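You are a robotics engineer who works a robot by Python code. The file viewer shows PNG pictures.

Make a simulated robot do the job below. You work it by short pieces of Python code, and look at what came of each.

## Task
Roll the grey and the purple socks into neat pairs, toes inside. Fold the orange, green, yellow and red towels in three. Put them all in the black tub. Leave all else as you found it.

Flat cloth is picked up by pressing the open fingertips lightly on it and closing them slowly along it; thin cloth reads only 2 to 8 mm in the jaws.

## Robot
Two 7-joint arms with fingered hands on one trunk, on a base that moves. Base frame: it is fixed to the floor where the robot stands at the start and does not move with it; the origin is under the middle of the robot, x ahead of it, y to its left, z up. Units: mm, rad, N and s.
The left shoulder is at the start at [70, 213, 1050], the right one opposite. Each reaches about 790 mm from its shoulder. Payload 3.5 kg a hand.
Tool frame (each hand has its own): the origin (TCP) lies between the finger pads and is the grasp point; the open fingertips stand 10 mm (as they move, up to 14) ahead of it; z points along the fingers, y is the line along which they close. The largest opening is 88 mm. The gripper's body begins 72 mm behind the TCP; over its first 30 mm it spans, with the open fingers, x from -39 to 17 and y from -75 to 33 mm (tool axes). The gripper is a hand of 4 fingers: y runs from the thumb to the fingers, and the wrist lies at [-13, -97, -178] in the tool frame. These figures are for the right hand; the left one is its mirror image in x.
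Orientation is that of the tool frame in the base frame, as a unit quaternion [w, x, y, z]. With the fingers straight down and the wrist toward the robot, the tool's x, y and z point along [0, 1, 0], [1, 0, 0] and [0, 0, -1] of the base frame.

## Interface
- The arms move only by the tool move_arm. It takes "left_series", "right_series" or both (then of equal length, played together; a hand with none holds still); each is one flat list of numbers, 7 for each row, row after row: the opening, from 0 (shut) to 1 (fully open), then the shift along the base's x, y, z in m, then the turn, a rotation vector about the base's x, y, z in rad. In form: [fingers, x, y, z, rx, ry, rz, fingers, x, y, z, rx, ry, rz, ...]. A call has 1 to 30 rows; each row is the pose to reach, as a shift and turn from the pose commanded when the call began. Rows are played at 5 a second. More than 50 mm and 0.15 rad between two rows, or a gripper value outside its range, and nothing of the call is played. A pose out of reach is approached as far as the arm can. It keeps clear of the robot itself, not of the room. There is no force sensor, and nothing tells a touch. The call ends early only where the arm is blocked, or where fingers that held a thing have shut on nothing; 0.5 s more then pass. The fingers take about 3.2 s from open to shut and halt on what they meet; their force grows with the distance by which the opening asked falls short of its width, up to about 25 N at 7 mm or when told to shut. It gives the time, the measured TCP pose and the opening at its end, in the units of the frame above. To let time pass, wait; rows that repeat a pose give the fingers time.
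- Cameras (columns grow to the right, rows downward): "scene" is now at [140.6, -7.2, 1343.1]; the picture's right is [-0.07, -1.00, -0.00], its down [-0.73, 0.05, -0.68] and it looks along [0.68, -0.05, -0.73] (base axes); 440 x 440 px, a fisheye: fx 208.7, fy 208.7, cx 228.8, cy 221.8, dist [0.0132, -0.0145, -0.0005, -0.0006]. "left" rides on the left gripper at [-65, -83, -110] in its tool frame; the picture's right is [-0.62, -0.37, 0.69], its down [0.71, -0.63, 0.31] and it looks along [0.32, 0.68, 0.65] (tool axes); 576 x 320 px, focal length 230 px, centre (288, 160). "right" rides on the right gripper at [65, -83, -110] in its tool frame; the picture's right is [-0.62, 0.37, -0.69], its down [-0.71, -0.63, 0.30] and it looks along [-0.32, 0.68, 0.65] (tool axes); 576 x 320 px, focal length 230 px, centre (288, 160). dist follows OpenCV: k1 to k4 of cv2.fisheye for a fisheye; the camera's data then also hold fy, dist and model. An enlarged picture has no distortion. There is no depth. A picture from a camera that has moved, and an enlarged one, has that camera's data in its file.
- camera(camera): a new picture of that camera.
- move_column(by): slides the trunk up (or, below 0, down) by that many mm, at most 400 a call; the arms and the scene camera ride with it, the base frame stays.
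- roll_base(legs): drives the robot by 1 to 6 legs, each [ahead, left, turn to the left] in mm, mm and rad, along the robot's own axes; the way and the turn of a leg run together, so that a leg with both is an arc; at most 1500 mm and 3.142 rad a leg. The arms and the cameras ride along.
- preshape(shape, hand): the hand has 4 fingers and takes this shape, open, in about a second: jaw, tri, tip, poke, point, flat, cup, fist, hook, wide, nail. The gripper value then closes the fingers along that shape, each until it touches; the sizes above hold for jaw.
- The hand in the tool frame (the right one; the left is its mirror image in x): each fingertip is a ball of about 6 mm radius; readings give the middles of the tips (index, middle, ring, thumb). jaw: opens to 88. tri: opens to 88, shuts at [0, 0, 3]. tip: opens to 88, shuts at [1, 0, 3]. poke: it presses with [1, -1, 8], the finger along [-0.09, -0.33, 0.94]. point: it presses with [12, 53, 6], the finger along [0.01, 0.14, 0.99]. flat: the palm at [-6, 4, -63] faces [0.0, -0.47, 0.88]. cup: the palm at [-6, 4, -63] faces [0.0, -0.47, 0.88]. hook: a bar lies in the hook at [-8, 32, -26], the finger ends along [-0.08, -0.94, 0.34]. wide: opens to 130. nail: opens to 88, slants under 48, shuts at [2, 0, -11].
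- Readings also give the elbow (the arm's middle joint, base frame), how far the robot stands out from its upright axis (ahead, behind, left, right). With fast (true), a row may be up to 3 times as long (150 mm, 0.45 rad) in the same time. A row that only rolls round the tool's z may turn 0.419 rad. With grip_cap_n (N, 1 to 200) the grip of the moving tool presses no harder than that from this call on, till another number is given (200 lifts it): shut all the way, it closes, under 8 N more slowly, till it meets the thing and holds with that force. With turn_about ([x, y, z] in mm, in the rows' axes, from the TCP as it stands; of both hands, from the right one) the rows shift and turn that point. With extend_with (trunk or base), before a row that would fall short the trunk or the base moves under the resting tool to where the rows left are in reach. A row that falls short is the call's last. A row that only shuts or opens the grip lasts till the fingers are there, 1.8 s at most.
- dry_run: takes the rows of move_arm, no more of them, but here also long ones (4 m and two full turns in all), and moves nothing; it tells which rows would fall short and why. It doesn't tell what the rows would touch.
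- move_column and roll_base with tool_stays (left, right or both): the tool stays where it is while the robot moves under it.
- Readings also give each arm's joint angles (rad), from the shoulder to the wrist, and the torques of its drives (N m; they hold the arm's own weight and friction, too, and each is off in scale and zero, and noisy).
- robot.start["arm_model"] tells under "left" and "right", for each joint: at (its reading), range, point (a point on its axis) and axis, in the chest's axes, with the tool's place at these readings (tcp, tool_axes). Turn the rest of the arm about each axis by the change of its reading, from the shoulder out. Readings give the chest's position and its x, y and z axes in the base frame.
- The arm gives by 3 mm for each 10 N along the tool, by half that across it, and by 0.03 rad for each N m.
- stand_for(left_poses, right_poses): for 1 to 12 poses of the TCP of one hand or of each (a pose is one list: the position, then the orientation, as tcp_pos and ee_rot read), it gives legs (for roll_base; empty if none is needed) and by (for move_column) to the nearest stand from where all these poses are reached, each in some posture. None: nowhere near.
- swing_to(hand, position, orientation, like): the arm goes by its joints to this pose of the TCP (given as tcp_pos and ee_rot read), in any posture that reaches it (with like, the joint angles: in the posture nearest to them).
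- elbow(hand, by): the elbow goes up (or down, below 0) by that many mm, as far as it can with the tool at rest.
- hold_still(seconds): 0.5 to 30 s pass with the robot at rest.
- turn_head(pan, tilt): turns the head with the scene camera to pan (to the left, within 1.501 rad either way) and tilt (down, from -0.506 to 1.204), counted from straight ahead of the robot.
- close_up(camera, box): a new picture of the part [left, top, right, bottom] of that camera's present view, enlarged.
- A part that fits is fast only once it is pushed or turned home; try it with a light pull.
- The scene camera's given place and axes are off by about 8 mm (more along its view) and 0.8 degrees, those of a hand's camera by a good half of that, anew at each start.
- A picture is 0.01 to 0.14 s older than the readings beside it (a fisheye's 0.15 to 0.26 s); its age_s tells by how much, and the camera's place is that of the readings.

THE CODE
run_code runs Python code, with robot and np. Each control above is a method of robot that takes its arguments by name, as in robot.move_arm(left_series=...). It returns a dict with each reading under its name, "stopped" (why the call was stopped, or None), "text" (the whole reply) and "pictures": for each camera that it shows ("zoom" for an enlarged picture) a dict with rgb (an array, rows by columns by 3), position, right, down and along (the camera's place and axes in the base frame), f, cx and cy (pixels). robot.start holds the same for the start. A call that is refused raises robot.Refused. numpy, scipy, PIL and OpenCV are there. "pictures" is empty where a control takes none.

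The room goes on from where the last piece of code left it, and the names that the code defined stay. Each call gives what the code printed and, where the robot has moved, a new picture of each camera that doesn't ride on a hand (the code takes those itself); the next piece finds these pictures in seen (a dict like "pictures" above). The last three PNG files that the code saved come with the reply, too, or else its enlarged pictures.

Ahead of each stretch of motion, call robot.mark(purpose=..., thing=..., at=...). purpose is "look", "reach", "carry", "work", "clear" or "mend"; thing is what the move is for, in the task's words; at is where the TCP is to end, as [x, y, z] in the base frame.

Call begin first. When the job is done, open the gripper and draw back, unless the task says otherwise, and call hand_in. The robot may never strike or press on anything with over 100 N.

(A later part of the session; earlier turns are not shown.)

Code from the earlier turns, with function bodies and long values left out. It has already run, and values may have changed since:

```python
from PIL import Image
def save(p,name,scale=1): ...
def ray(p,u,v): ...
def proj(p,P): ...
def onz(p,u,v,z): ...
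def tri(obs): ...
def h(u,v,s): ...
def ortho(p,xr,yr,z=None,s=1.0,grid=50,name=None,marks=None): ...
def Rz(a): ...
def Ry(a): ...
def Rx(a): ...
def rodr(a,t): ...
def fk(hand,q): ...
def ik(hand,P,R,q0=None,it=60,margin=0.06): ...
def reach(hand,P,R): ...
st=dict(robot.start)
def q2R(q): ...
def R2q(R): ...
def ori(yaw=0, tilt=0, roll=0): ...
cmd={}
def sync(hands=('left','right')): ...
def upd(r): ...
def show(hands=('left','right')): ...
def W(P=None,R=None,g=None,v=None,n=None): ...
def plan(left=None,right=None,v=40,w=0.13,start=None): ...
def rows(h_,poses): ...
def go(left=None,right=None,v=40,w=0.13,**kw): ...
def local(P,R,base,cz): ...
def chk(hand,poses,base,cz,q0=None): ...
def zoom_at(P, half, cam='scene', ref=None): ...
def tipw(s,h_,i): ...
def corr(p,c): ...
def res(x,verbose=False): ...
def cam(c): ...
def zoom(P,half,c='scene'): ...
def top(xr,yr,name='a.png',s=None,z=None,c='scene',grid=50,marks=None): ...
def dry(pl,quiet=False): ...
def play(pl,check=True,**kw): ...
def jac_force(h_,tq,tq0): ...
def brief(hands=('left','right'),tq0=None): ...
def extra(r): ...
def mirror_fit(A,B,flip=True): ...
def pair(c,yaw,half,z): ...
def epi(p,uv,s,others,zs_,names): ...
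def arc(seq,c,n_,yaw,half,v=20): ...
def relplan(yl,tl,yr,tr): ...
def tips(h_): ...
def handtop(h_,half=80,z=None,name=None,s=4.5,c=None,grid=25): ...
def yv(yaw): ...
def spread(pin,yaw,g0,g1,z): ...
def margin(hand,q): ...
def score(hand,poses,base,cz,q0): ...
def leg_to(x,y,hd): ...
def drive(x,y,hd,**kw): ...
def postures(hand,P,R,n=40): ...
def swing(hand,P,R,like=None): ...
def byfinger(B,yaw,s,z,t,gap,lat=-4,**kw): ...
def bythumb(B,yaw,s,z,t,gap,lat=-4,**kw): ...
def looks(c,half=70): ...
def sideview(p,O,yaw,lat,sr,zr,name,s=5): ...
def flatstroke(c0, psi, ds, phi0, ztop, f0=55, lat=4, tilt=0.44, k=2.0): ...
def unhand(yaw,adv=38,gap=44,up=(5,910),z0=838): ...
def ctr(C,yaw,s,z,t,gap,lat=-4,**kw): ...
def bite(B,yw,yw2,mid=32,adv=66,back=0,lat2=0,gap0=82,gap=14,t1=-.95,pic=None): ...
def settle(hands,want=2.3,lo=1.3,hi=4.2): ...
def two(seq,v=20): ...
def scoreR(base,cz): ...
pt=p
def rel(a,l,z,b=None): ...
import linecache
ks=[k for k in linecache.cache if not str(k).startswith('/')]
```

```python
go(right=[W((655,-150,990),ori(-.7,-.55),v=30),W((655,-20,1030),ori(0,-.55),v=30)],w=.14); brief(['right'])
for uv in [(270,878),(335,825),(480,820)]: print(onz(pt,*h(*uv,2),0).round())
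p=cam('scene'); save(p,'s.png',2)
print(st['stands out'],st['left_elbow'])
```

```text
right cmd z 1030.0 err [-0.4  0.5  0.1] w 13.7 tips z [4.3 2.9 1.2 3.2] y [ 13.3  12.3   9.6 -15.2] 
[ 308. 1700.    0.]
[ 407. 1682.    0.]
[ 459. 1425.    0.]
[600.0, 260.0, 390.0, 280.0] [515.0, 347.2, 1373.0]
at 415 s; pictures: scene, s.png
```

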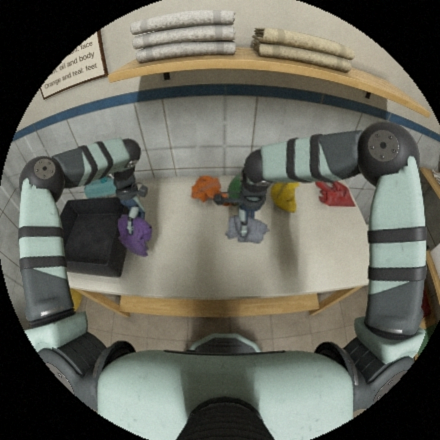

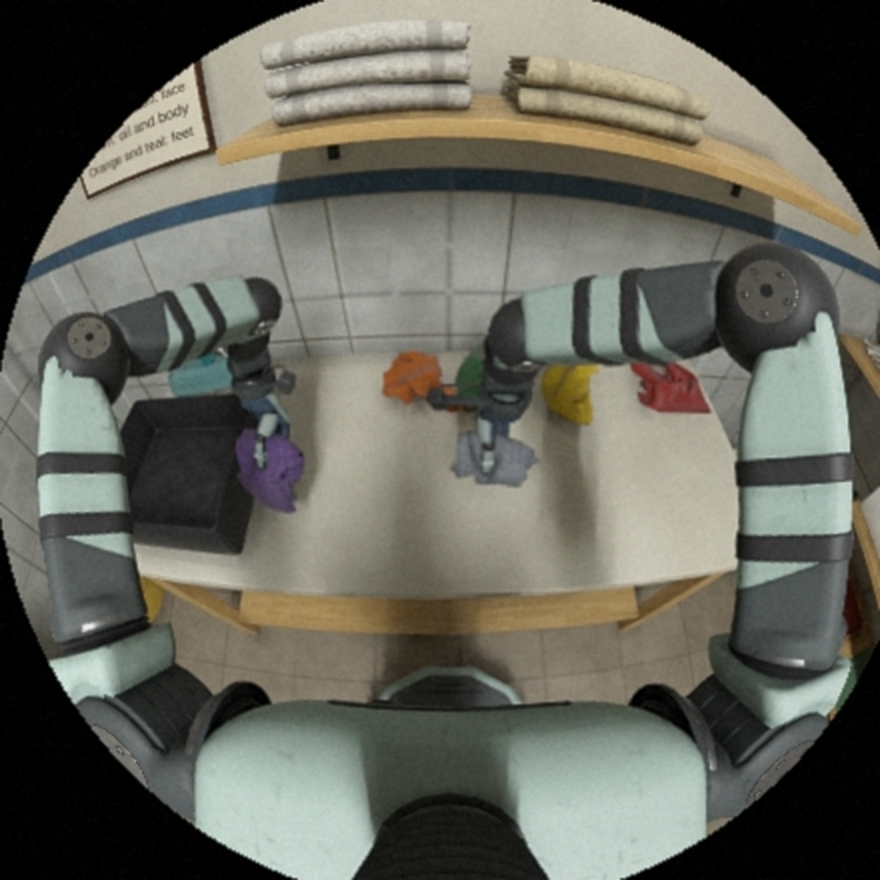

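```python
go(left=[W((665,215,1065),ori(0,-.95),v=30)],right=[W((655,-45,1030))]); brief()
drive(215,585,0)
print(cmd['left'][0],cmd['right'][0])
pt=zoom((730,630,880),190); save(pt,'a.png',2); save(cam('left'),'l.png',1.5); save(cam('right'),'r.png',1.5)
```

```text
left cmd z 1065.0 err [-0.7  2.2 -1. ] w 17.2 tips z [3.3 2.3 0.1 2. ] y [ 14.7  15.2  12.3 -10.5] 
right cmd z 1030.0 err [-0.7  0.1  0.4] w 13.2 tips z [4.3 2.9 0.6 2.8] y [ 13.3  12.3   7.9 -17. ] 
base [206.7, 588.1, 0.015]
[ 680.5  784.2 1062.4] [ 674.1  522.4 1031. ]
at 432 s; pictures: scene, a.png, l.png, r.png
```

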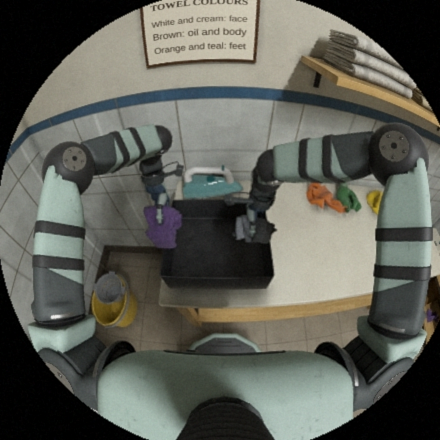

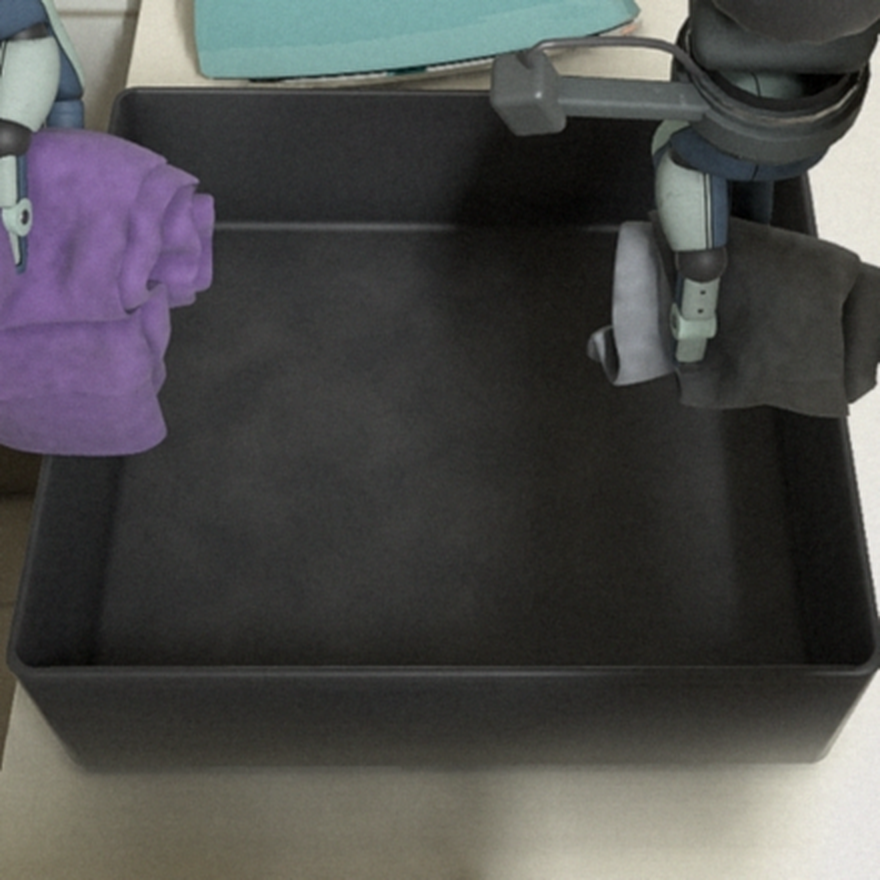

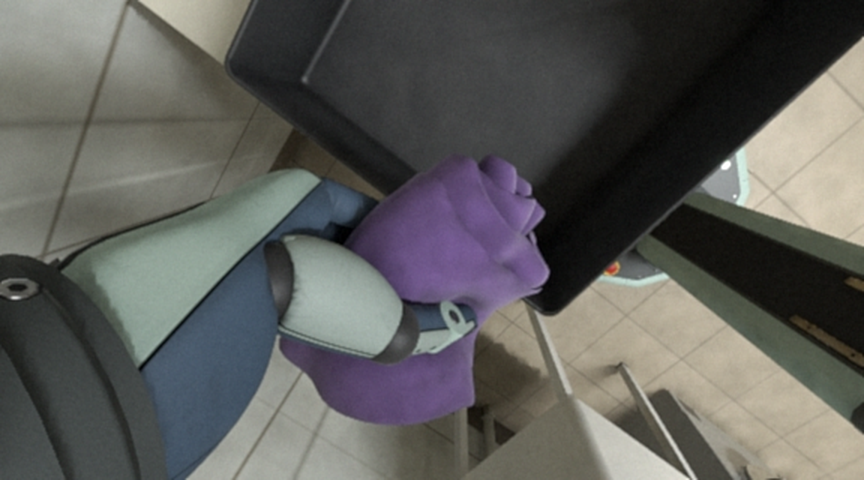

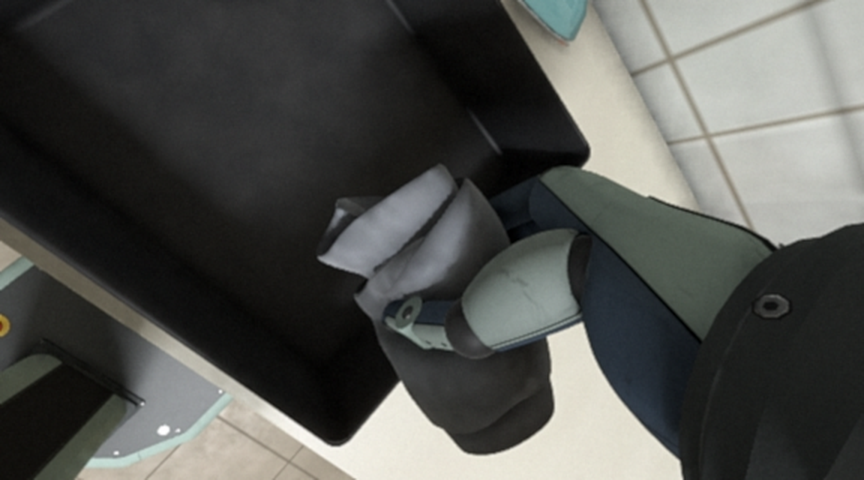

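```python
pl=cam('left');pr=cam('right')
print('NL',tri([(pt,*h(12,668,2)),(pl,*h(548,311,1.5))]))
print('FL',tri([(pt,*h(119,91,2)),(pl,*h(229,70,1.5))]))
print('NR',tri([(pt,*h(876,668,2)),(pr,*h(338,442,1.5))]))
print('FR',onz(pr,*h(587,158,1.5),935).round())
print('floor FL',onz(pl,*h(305,80,1.5),823).round(),'floor far line',onz(pt,*h(400,226,2),823).round(), 'outer bottom',onz(pt,*h(80,768,2),819).round(),onz(pt,*h(825,762,2),819).round())
p=zoom((730,630,935),230); ortho(p,(530,930),(420,850),z=935,s=2,name='t.png',grid=25)
# rolls
print(cmd['left'][0],cmd['right'][0])
p=zoom(cmd['left'][0]-[0,0,40],80); save(p,'a.png',2); p=zoom(cmd['right'][0]-[0,0,20],80); save(p,'b.png',2)
```

```text
NL (array([568. , 788. , 932.2]), [2.2, 2.2])
FL (array([856.3, 785.6, 963.3]), [2.7, 2.7])
NR (array([572.8, 432.4, 927.8]), [3.2, 3.2])
FR [877. 446. 935.]
floor FL [871. 791. 823.] floor far line [879. 649. 823.] outer bottom [562. 782. 819.] [569. 432. 819.]
[ 680.5  784.2 1062.4] [ 674.1  522.4 1031. ]
at 436 s; pictures: t.png, a.png, b.png
```

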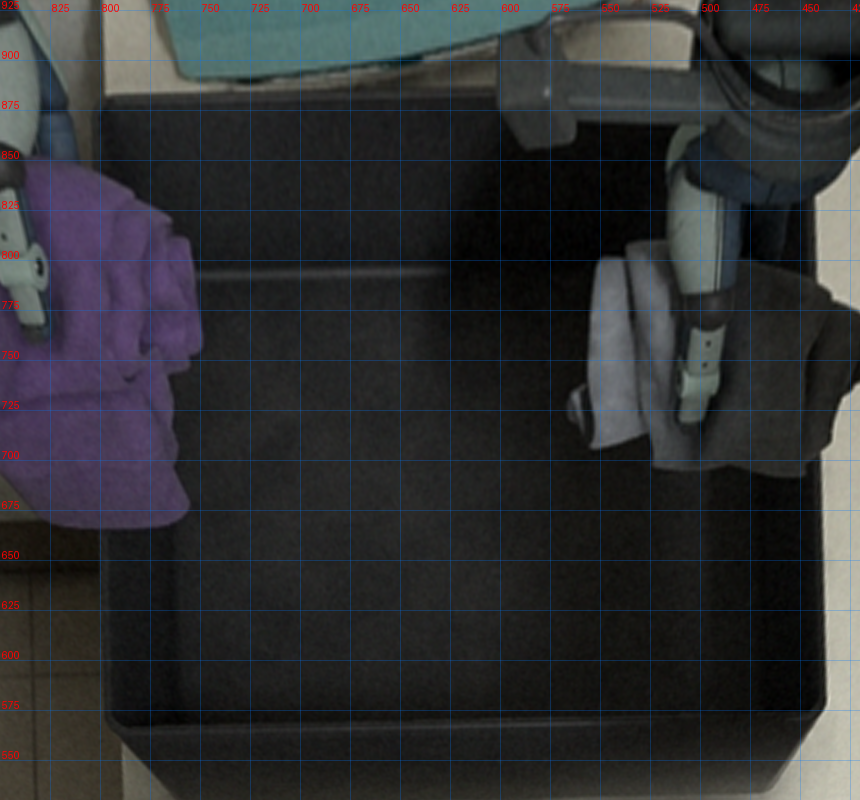

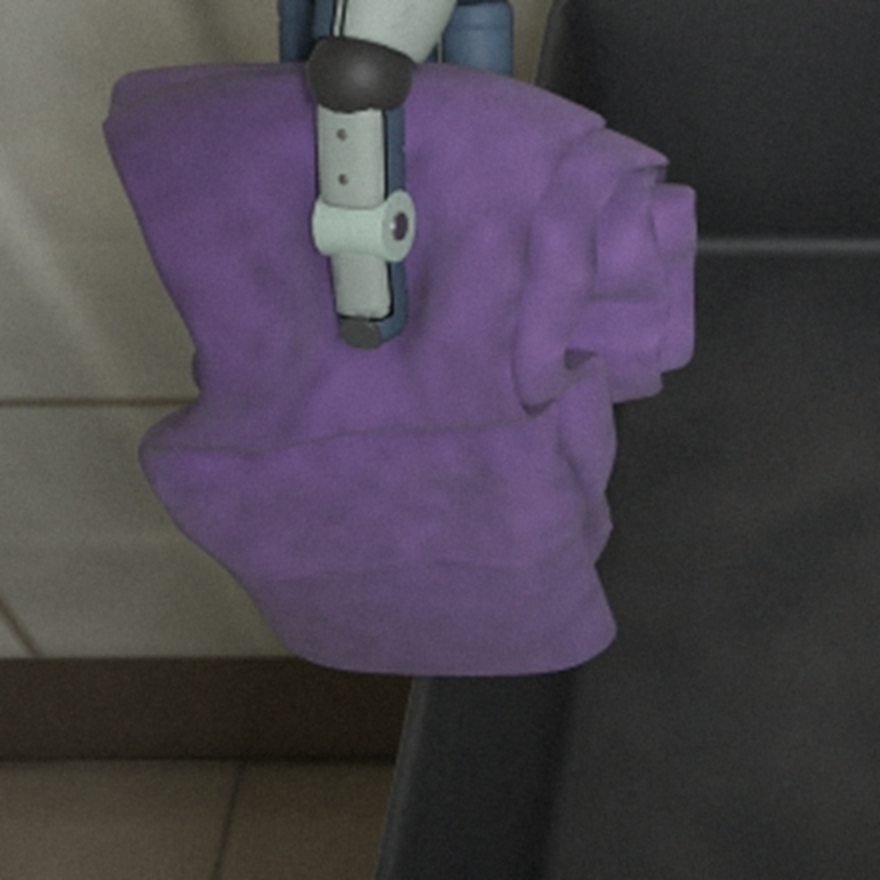

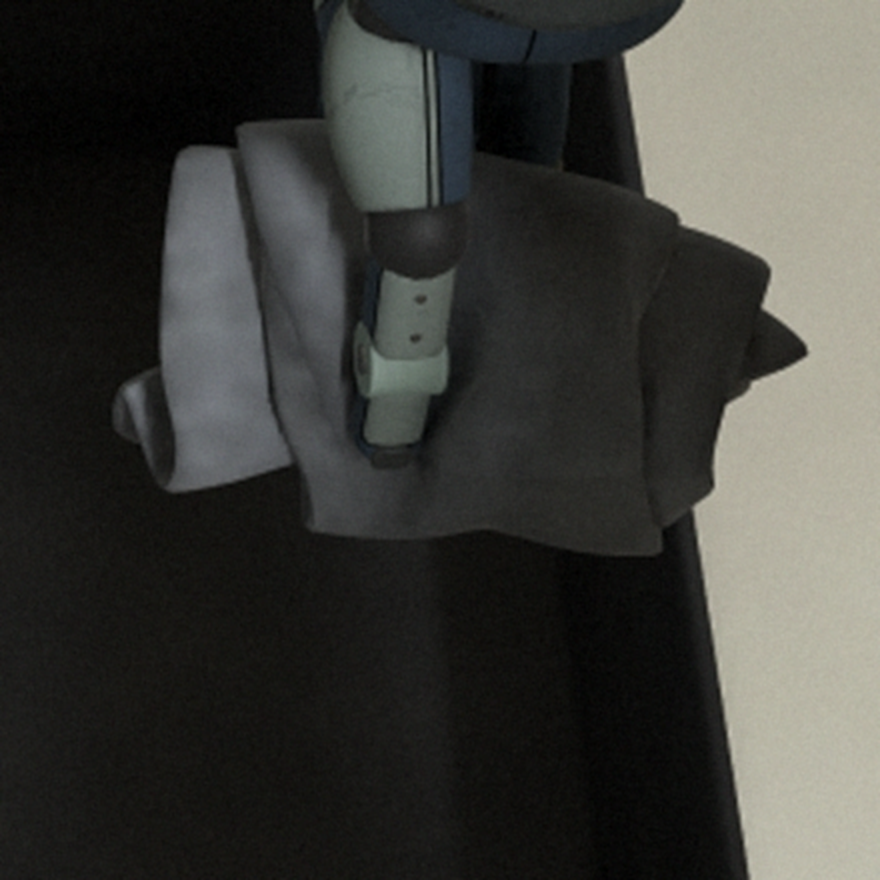

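```python
robot.mark(purpose='carry',thing='grey and purple sock rolls into the black tub',at=[648,724,857])
go(left=[W((735,724,990),ori(0,-.95),v=30),W((735,724,912),v=22),W((705,724,885),v=12),W((668,724,866),ori(0,-.95),v=12),W((648,724,857),ori(0,-.92),v=10)],
   right=[W((700,534,960),ori(0,-.42),v=30),W((700,534,872),ori(0,-.3),v=22),W((685,534,852),v=12),W((660,534,846),v=12),W((642,534,843),ori(0,-.28),v=10)]); brief()
save(zoom((650,630,850),150),'a.png',2); save(cam('left'),'l.png',1.5); save(cam('right'),'r.png',1.5)
```

```text
left cmd z 857.0 err [-0.2 -7.6  1.4] w 13.9 tips z [ 3.3  3.1 -0.5  3.6] y [ 14.7  14.2  10.2 -13.5] 
right cmd z 843.0 err [-0.4 -7.9  0.4] w 13.8 tips z [4.3 2.9 0.6 2.8] y [ 13.3  12.3   7.9 -17. ]
at 442 s; pictures: scene, a.png, l.png, r.png
```

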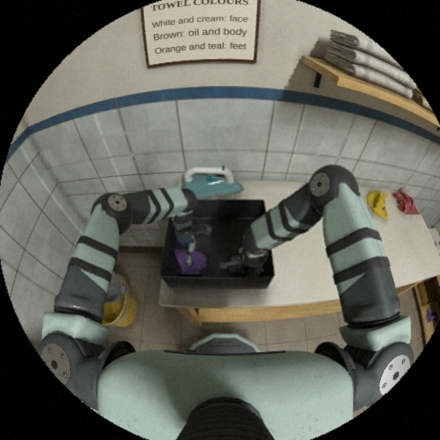

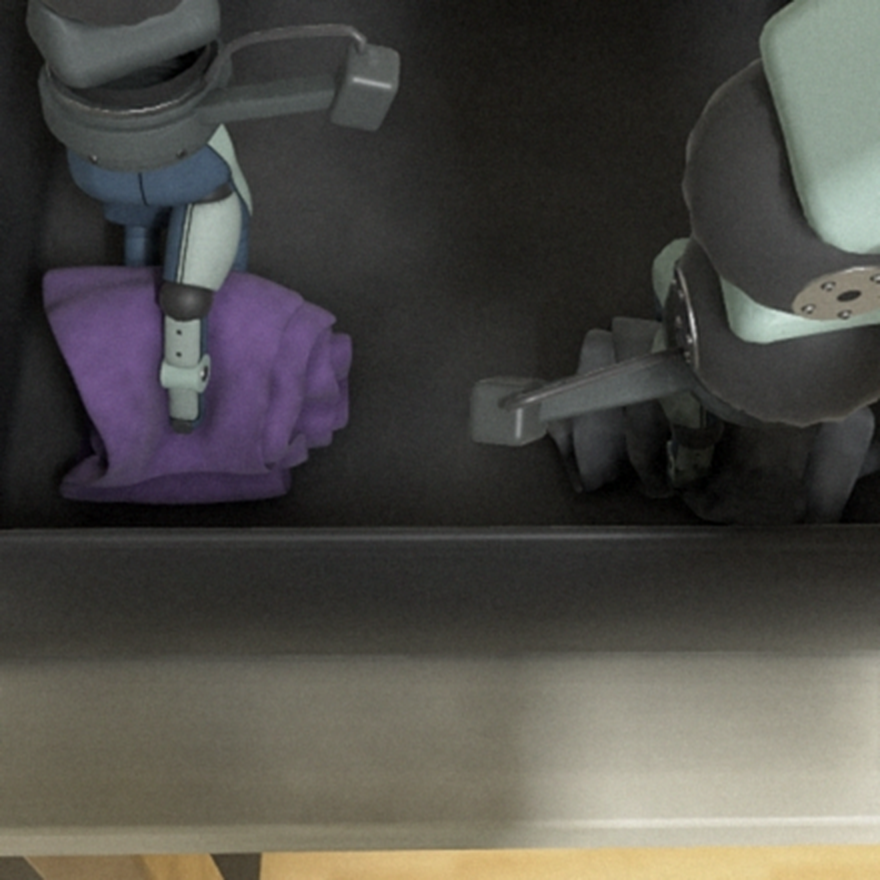

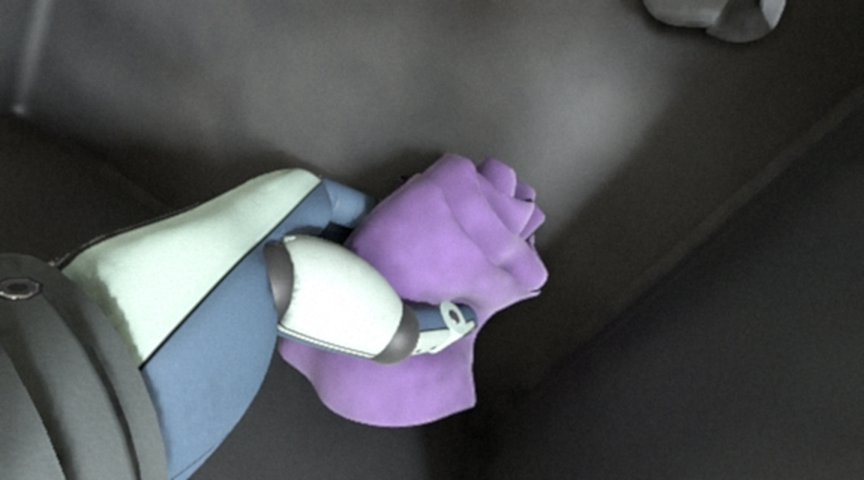

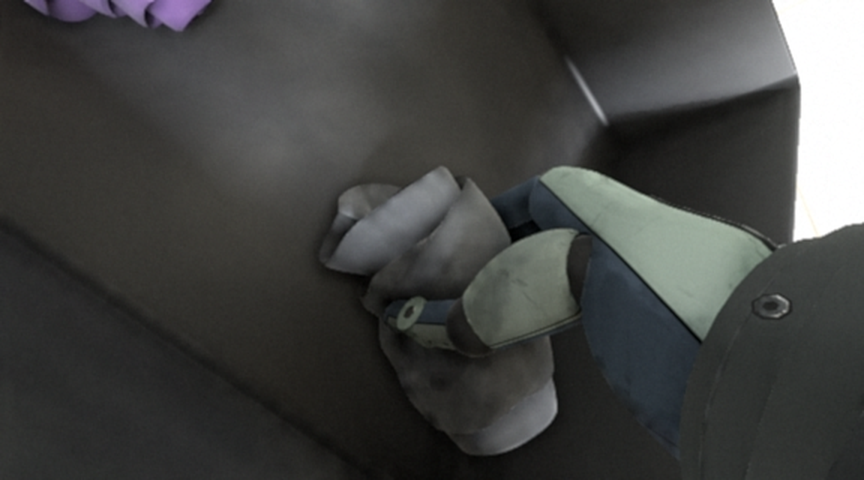

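```python
print(st['robot x, y, heading'])
off=np.array(st['left_tcp_pos'])-cmd['left'][0]; off[2]=0; off[0]=0
for h_ in ('left','right'): cmd[h_][0]=cmd[h_][0]+off
go(left=[W((634,717,856),ori(0,-.9),v=10)],right=[W((630,527,843),v=10)])
robot.mark(purpose='clear',thing='sock rolls in the tub',at=[680,717,1000])
go(left=[W((636,717,863),ori(0,-.7),46/88,n=5),W((638,717,870),ori(0,-.3),80/88,n=6),W((642,717,905),ori(0,-.2),.95,v=14),W((680,717,1000),ori(0,-.1),.8,v=30)],
   right=[W((632,527,845),ori(0,-.25),.5,n=5),W((635,527,847),ori(0,-.22),.98,n=6),W((640,527,895),ori(0,-.2),1.0,v=14),W((680,515,1000),ori(0,-.1),.8,v=30)]); brief()
save(zoom((650,630,850),150),'a.png',2); save(cam('left'),'l.png',1.5); save(cam('right'),'r.png',1.5)
```

```text
[206.7, 588.0, 0.015]
left cmd z 1000.0 err [-0.7  0.3  1.6] w 69.9 tips z [3.5 3.2 0.  1.5] y [ 40.5  41.1  41.4 -42.2] 
right cmd z 1000.0 err [ 0.1 -0.2 -0.1] w 68.5 tips z [ 3.1  3.7 -0.6  2.2] y [ 40.7  40.4  40.8 -41.2]
at 450 s; pictures: scene, a.png, l.png, r.png
```

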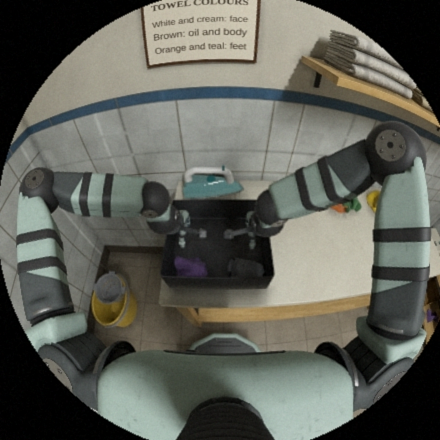

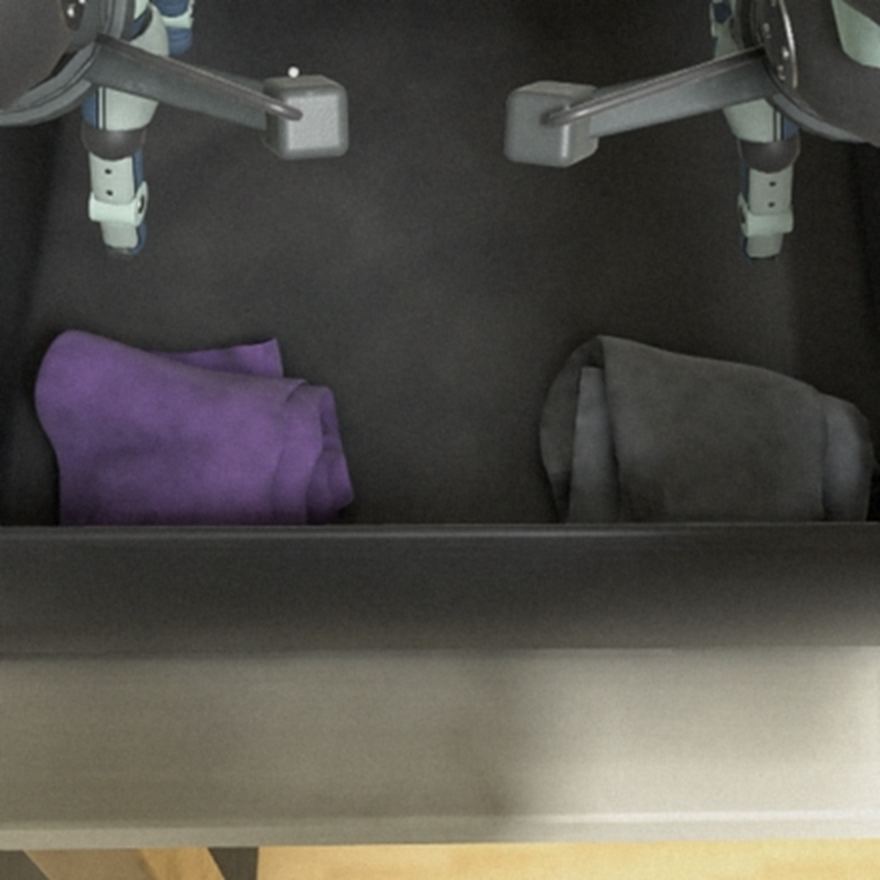

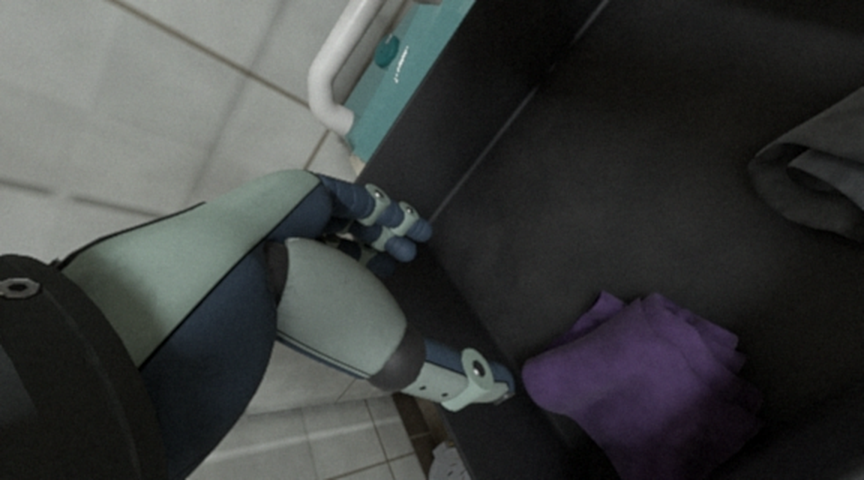

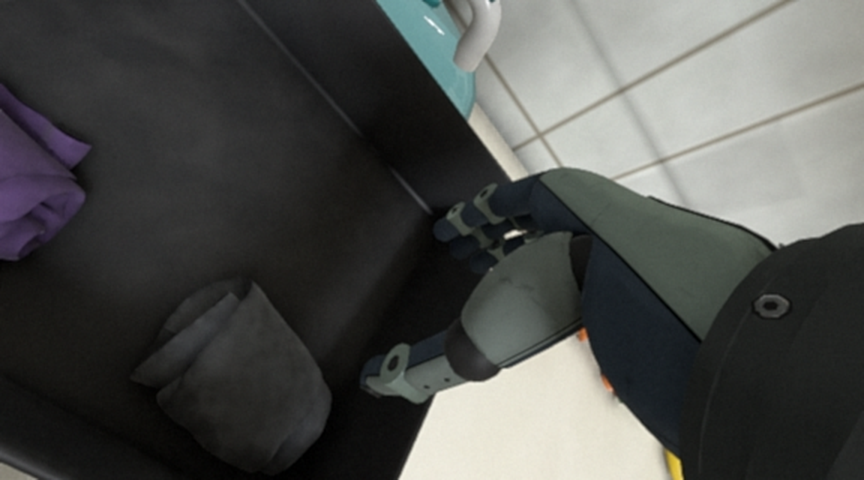

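```python
def bright(p,name,s=2,gam=.6):
    a=(255*(p['rgb']/255.)**gam).astype(np.uint8); I=Image.fromarray(a); I=I.resize((int(I.width*s),int(I.height*s)),Image.LANCZOS); I.save(name)
bright(robot.close_up(camera='left',box=[330,170,576,320])['pictures']['zoom'],'l.png',2)
bright(robot.close_up(camera='right',box=[0,30,130,190])['pictures']['zoom'],'r.png',2)
bright(robot.close_up(camera='right',box=[60,170,260,320])['pictures']['zoom'],'r2.png',2)
```

```text
at 450 s; pictures: l.png, r.png, r2.png
```

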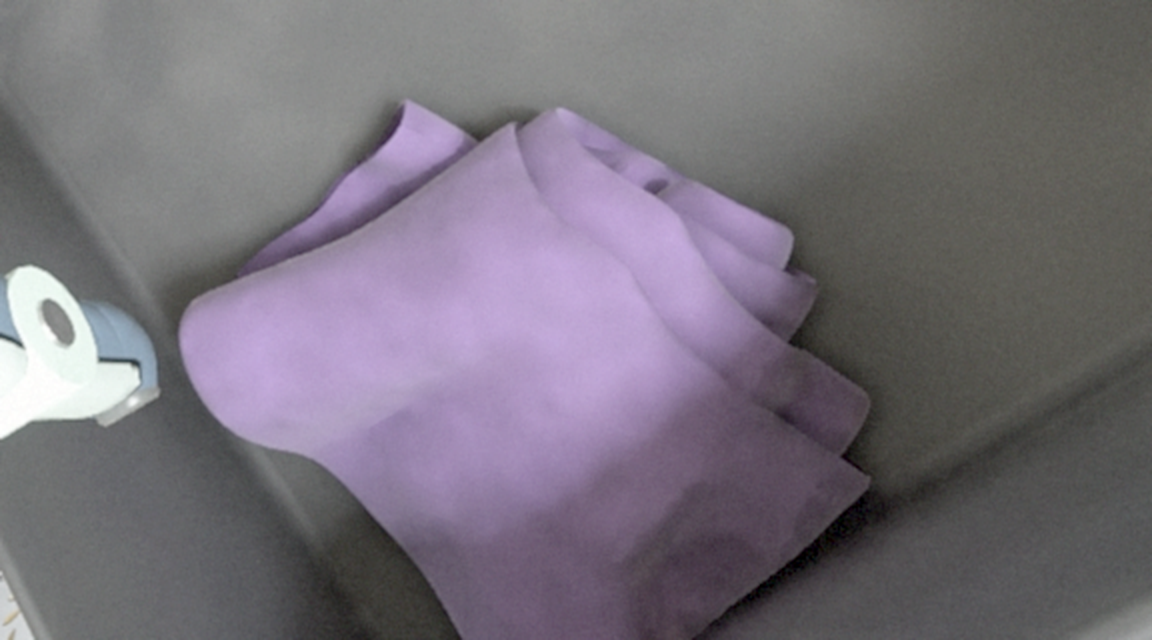

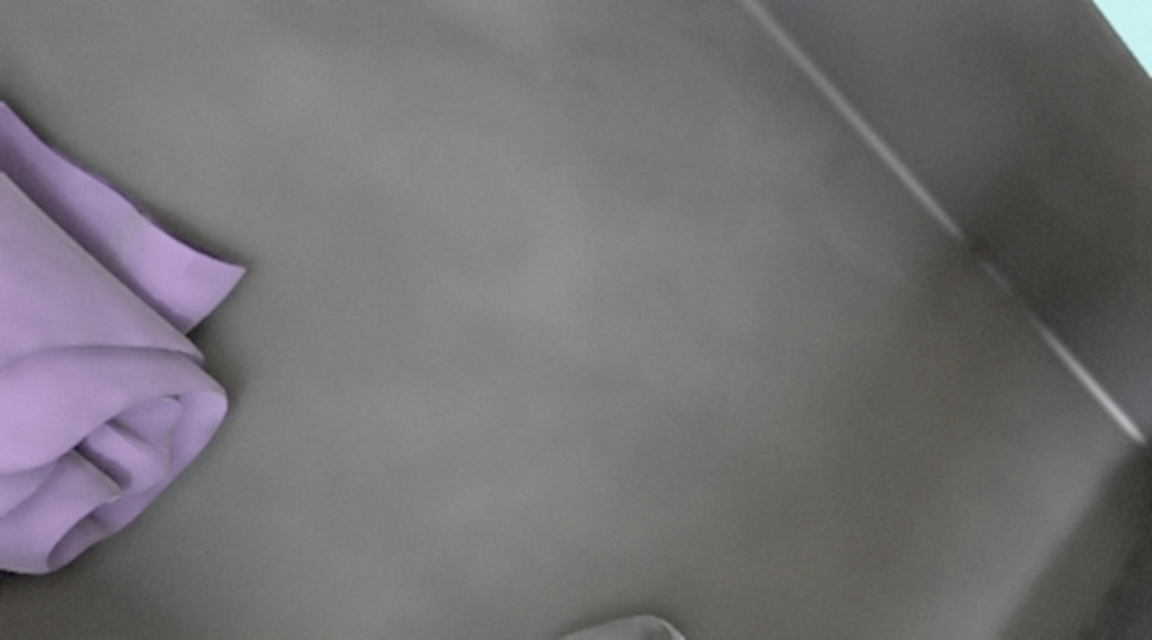

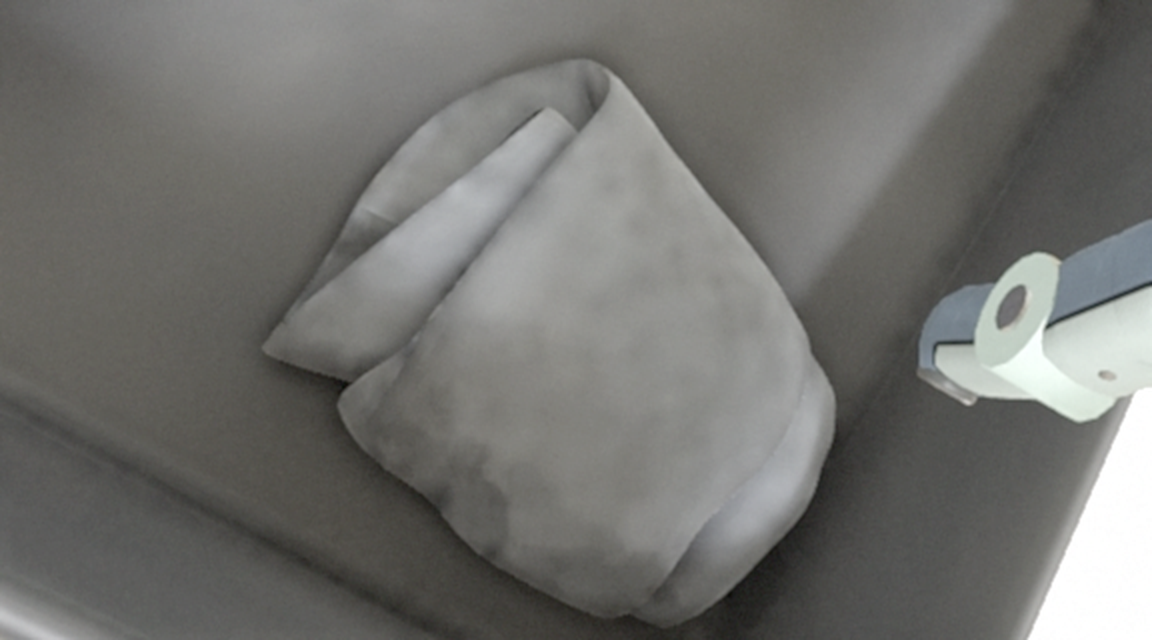

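```python
pl=cam('left'); pl['rgb']=(255*(pl['rgb']/255.)**.6).astype(np.uint8); ortho(pl,(550,730),(620,800),z=832,s=4.5,grid=25,name='l.png')
pr=cam('right'); pr['rgb']=(255*(pr['rgb']/255.)**.6).astype(np.uint8); ortho(pr,(550,730),(430,740),z=835,s=3.5,grid=25,name='r.png')
p=zoom((640,620,840),170); p['rgb']=(255*(p['rgb']/255.)**.6).astype(np.uint8); ortho(p,(550,730),(430,800),z=835,s=3,grid=25,name='t.png')
```

```text
at 450 s; pictures: l.png, r.png, t.png
```

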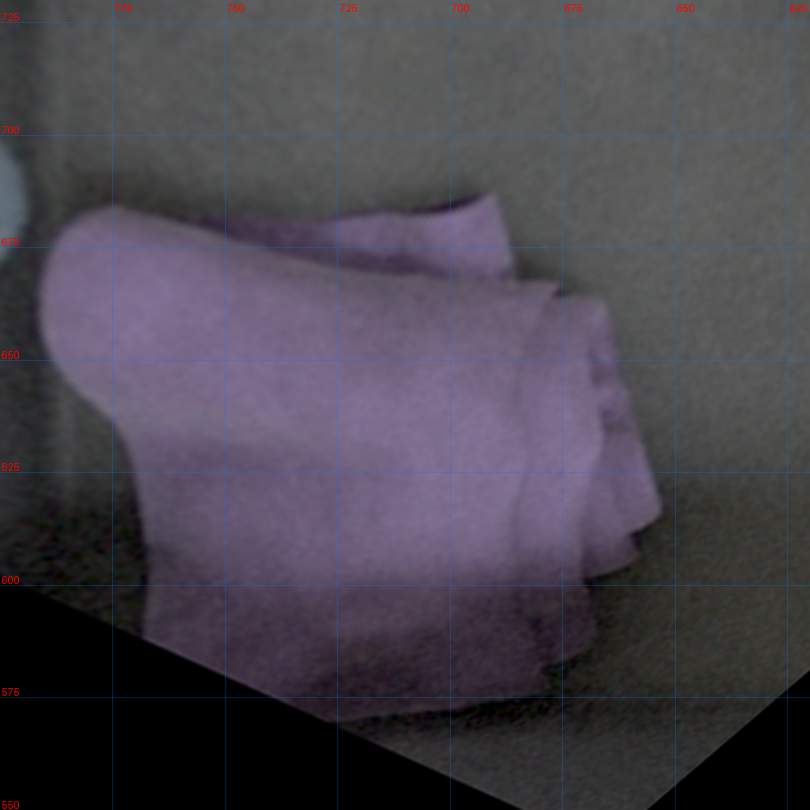

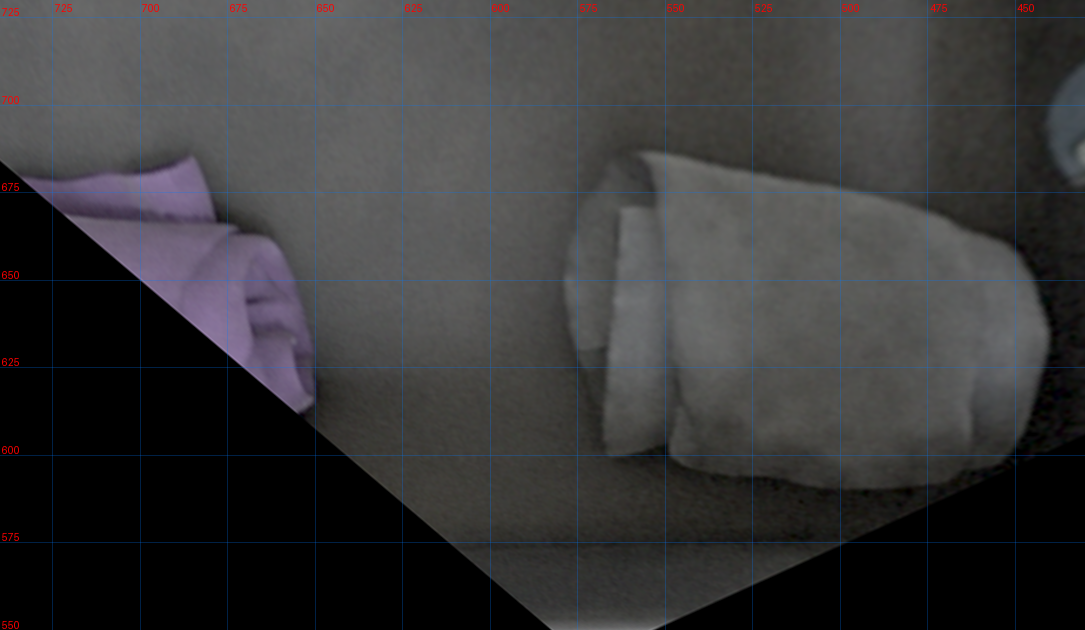

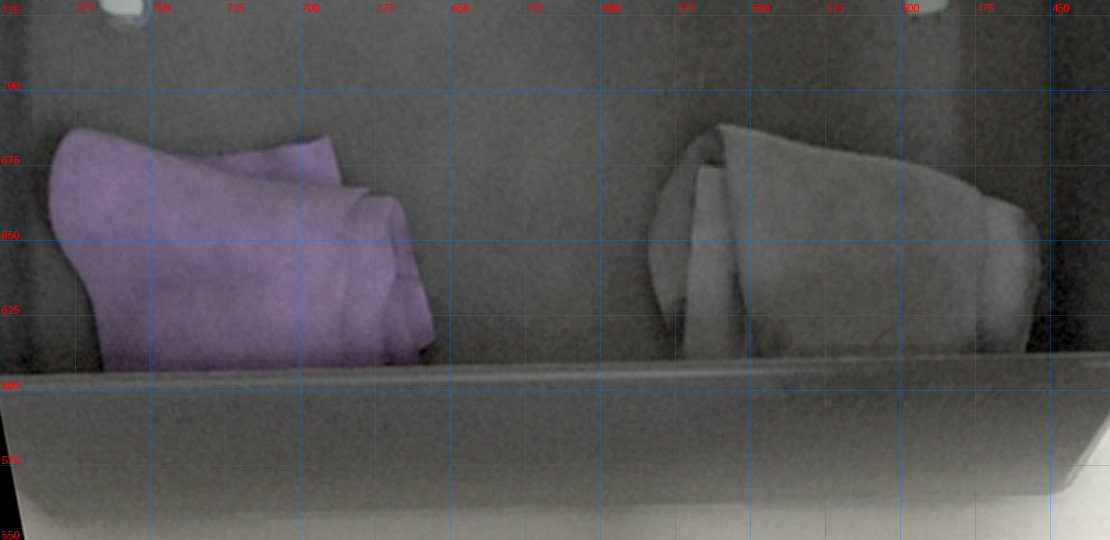

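```python
robot.mark(purpose='work',thing='purple sock roll (last turn)',at=[750,716,846])
go(left=[W((640,716,885),ori(0,-.18),.25,v=25,n=9),W((638,716,845),ori(0,-.15),v=10)],right=[W((690,470,1000),ori(0,0),.5,v=25)]); brief(['left'])
bright(zoom((640,720,840),80),'b.png')
go(left=[W((748,712,845),ori(0,-.05),v=14)]); brief(['left'])
go(left=[W((742,712,890),ori(0,.1),.7,n=8)])
bright(zoom((740,720,840),90),'a.png'); pl=cam('left'); pl['rgb']=(255*(pl['rgb']/255.)**.6).astype(np.uint8); ortho(pl,(640,840),(620,800),z=832,s=4.5,grid=25,name='l.png')
```

```text
left cmd z 845.0 err [-0.3 -0.8  4.6] w 22.8 tips z [2.2 3.2 0.6 1.8] y [ 15.4  15.7  17.  -18.5] 
left cmd z 845.0 err [-1.4 -0.9  5. ] w 16.8 tips z [ 2.8  3.2 -0.1  1.9] y [ 13.1  10.9   9.2 -16.8]
at 458 s; pictures: scene, b.png, a.png, l.png
```

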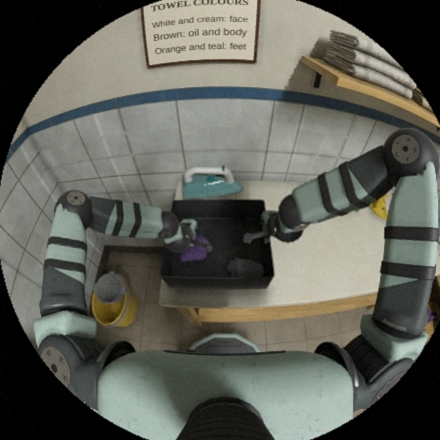

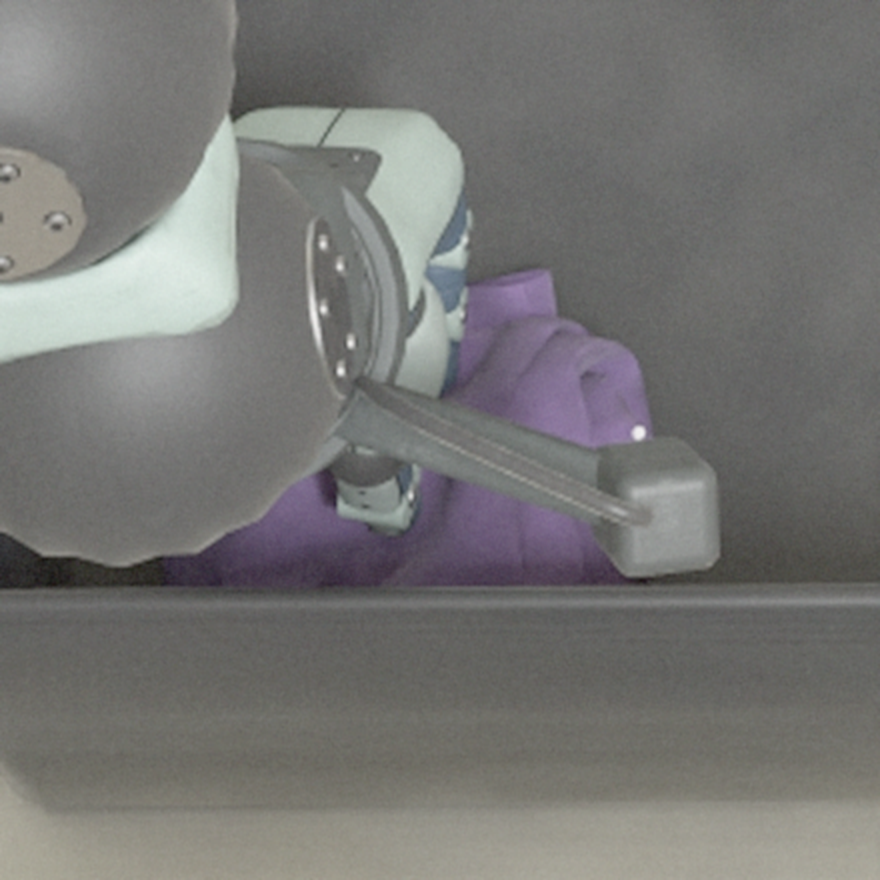

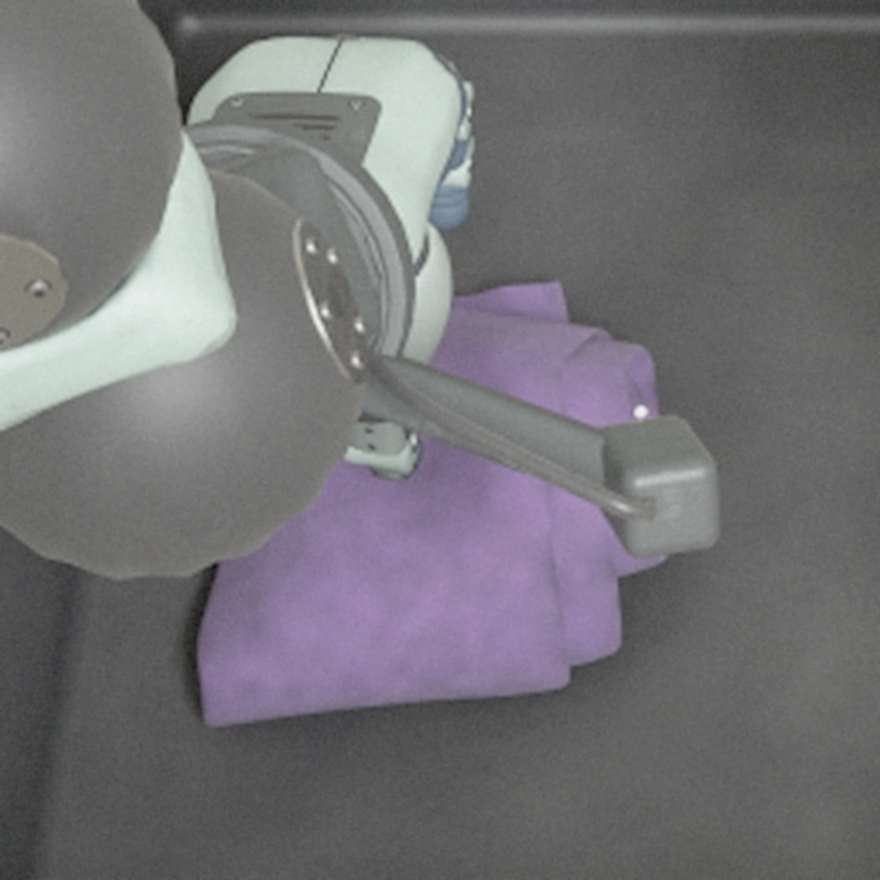

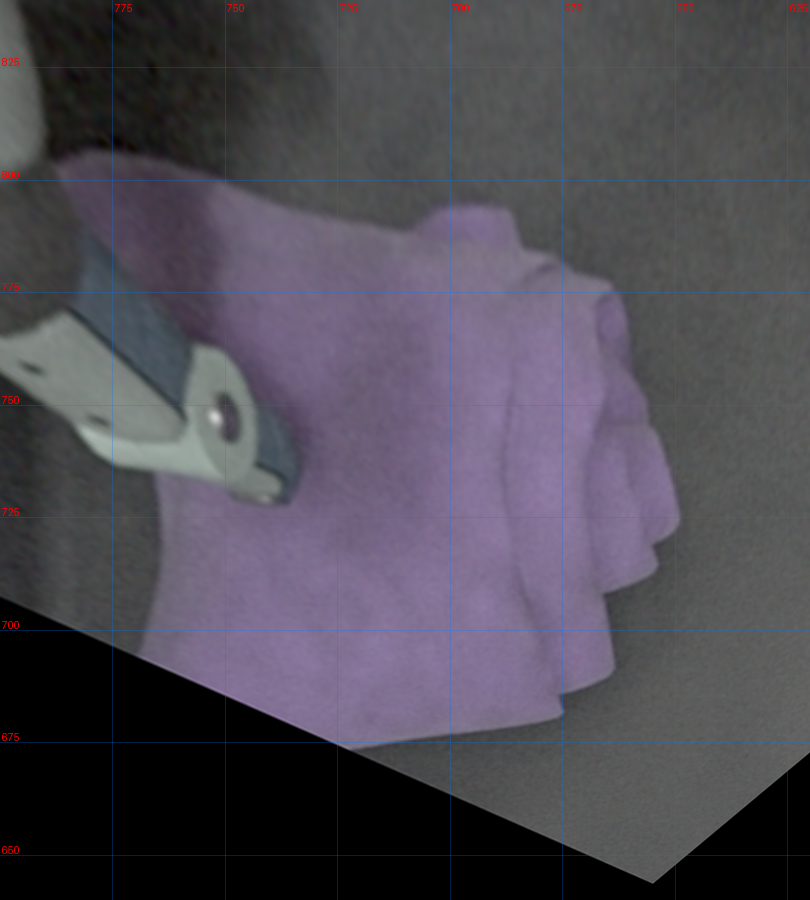

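```python
B=np.array([718,714.]); yw=0
go(left=[bythumb(B,yw,-10,858,.25,40,lat=0,v=14),bythumb(B,yw,-9,834,.25,38,lat=0,v=10)],grip_cap_n=10); brief(['left'])
go(left=[ctr(B,yw,19,840,.3,0,lat=0,n=9)],grip_cap_n=10); brief(['left'])
bright(cam('left'),'l.png',1.5); bright(zoom((740,700,850),80),'a.png')
p=cam('right'); bright(p,'r.png',1.5)
```

```text
left cmd z 842.1 err [-2.1 -1.6  7.3] w 33.0 tips z [2.4 3.2 0.6 0.3] y [ 20.6  22.8  21.8 -14.1] 
left cmd z 840.0 err [-1.3 -1.2  7.7] w 18.4 tips z [ 3.2  2.   1.1 -0.4] y [15.8 14.8 11.9 -6. ]
at 463 s; pictures: scene, l.png, a.png, r.png
```

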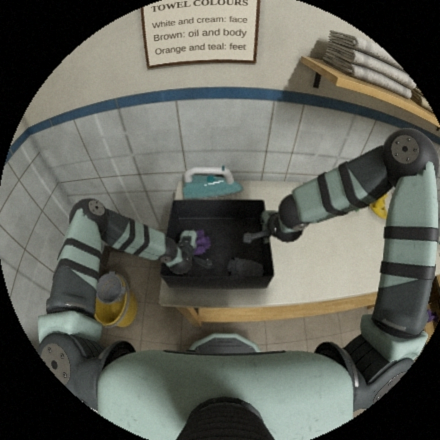

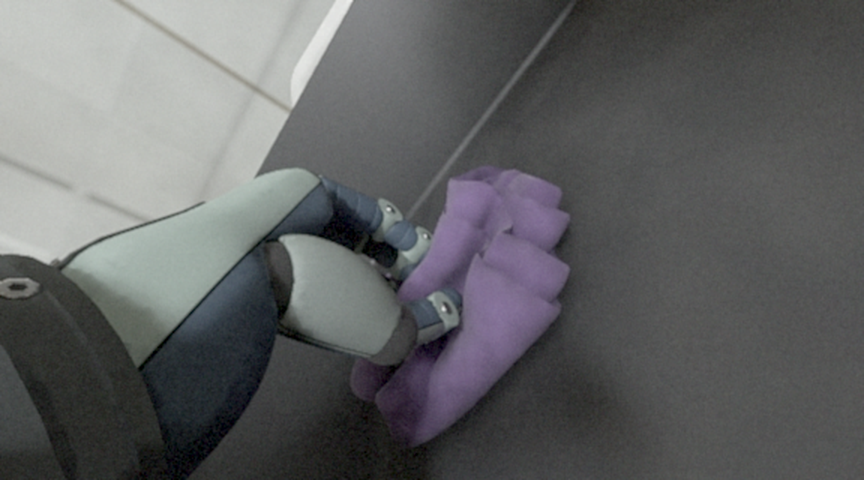

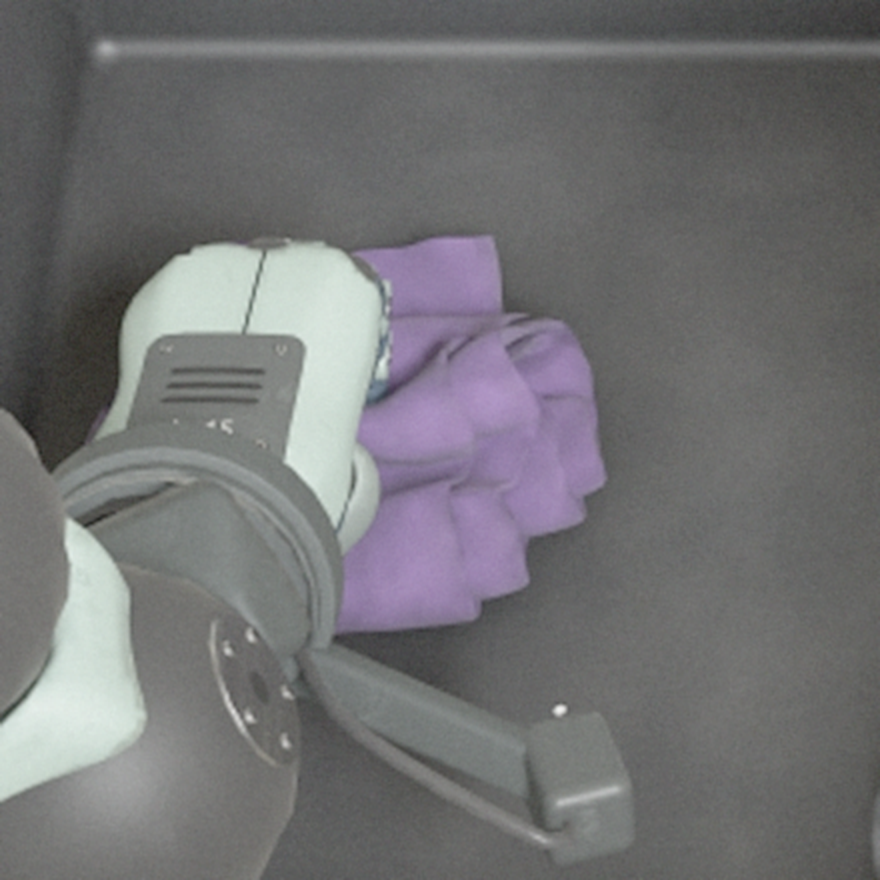

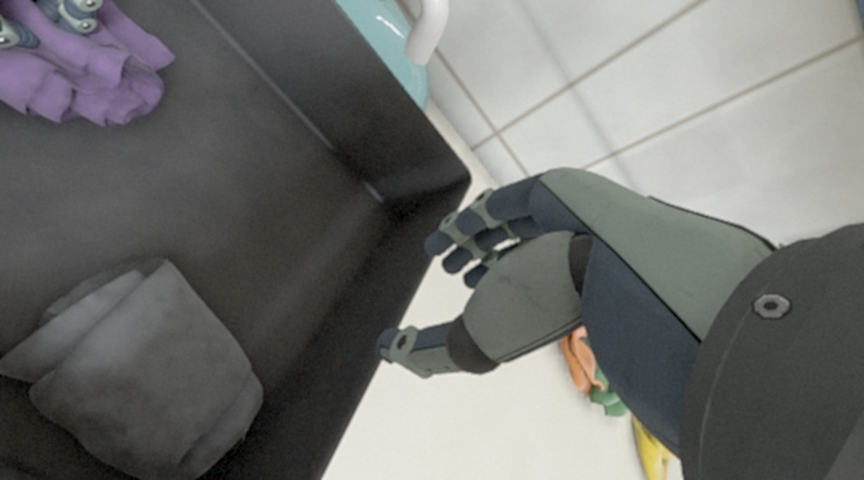

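```python
go(left=[W((735,714,865),ori(0,.1),v=10),W((722,714,900),ori(0,-.25),v=12)]); brief(['left'])
bright(cam('left'),'l.png',1.5); bright(zoom((725,700,865),80),'a.png')
bright(robot.close_up(camera='right',box=[0,0,150,100])['pictures']['zoom'],'r.png',1.5)
```

```text
left cmd z 900.0 err [ 0.2 -0.8  1.1] w 14.5 tips z [1.5 2.8 0.2 1.4] y [12.2 11.9 10.  -6.5]
at 465 s; pictures: scene, l.png, a.png, r.png
```

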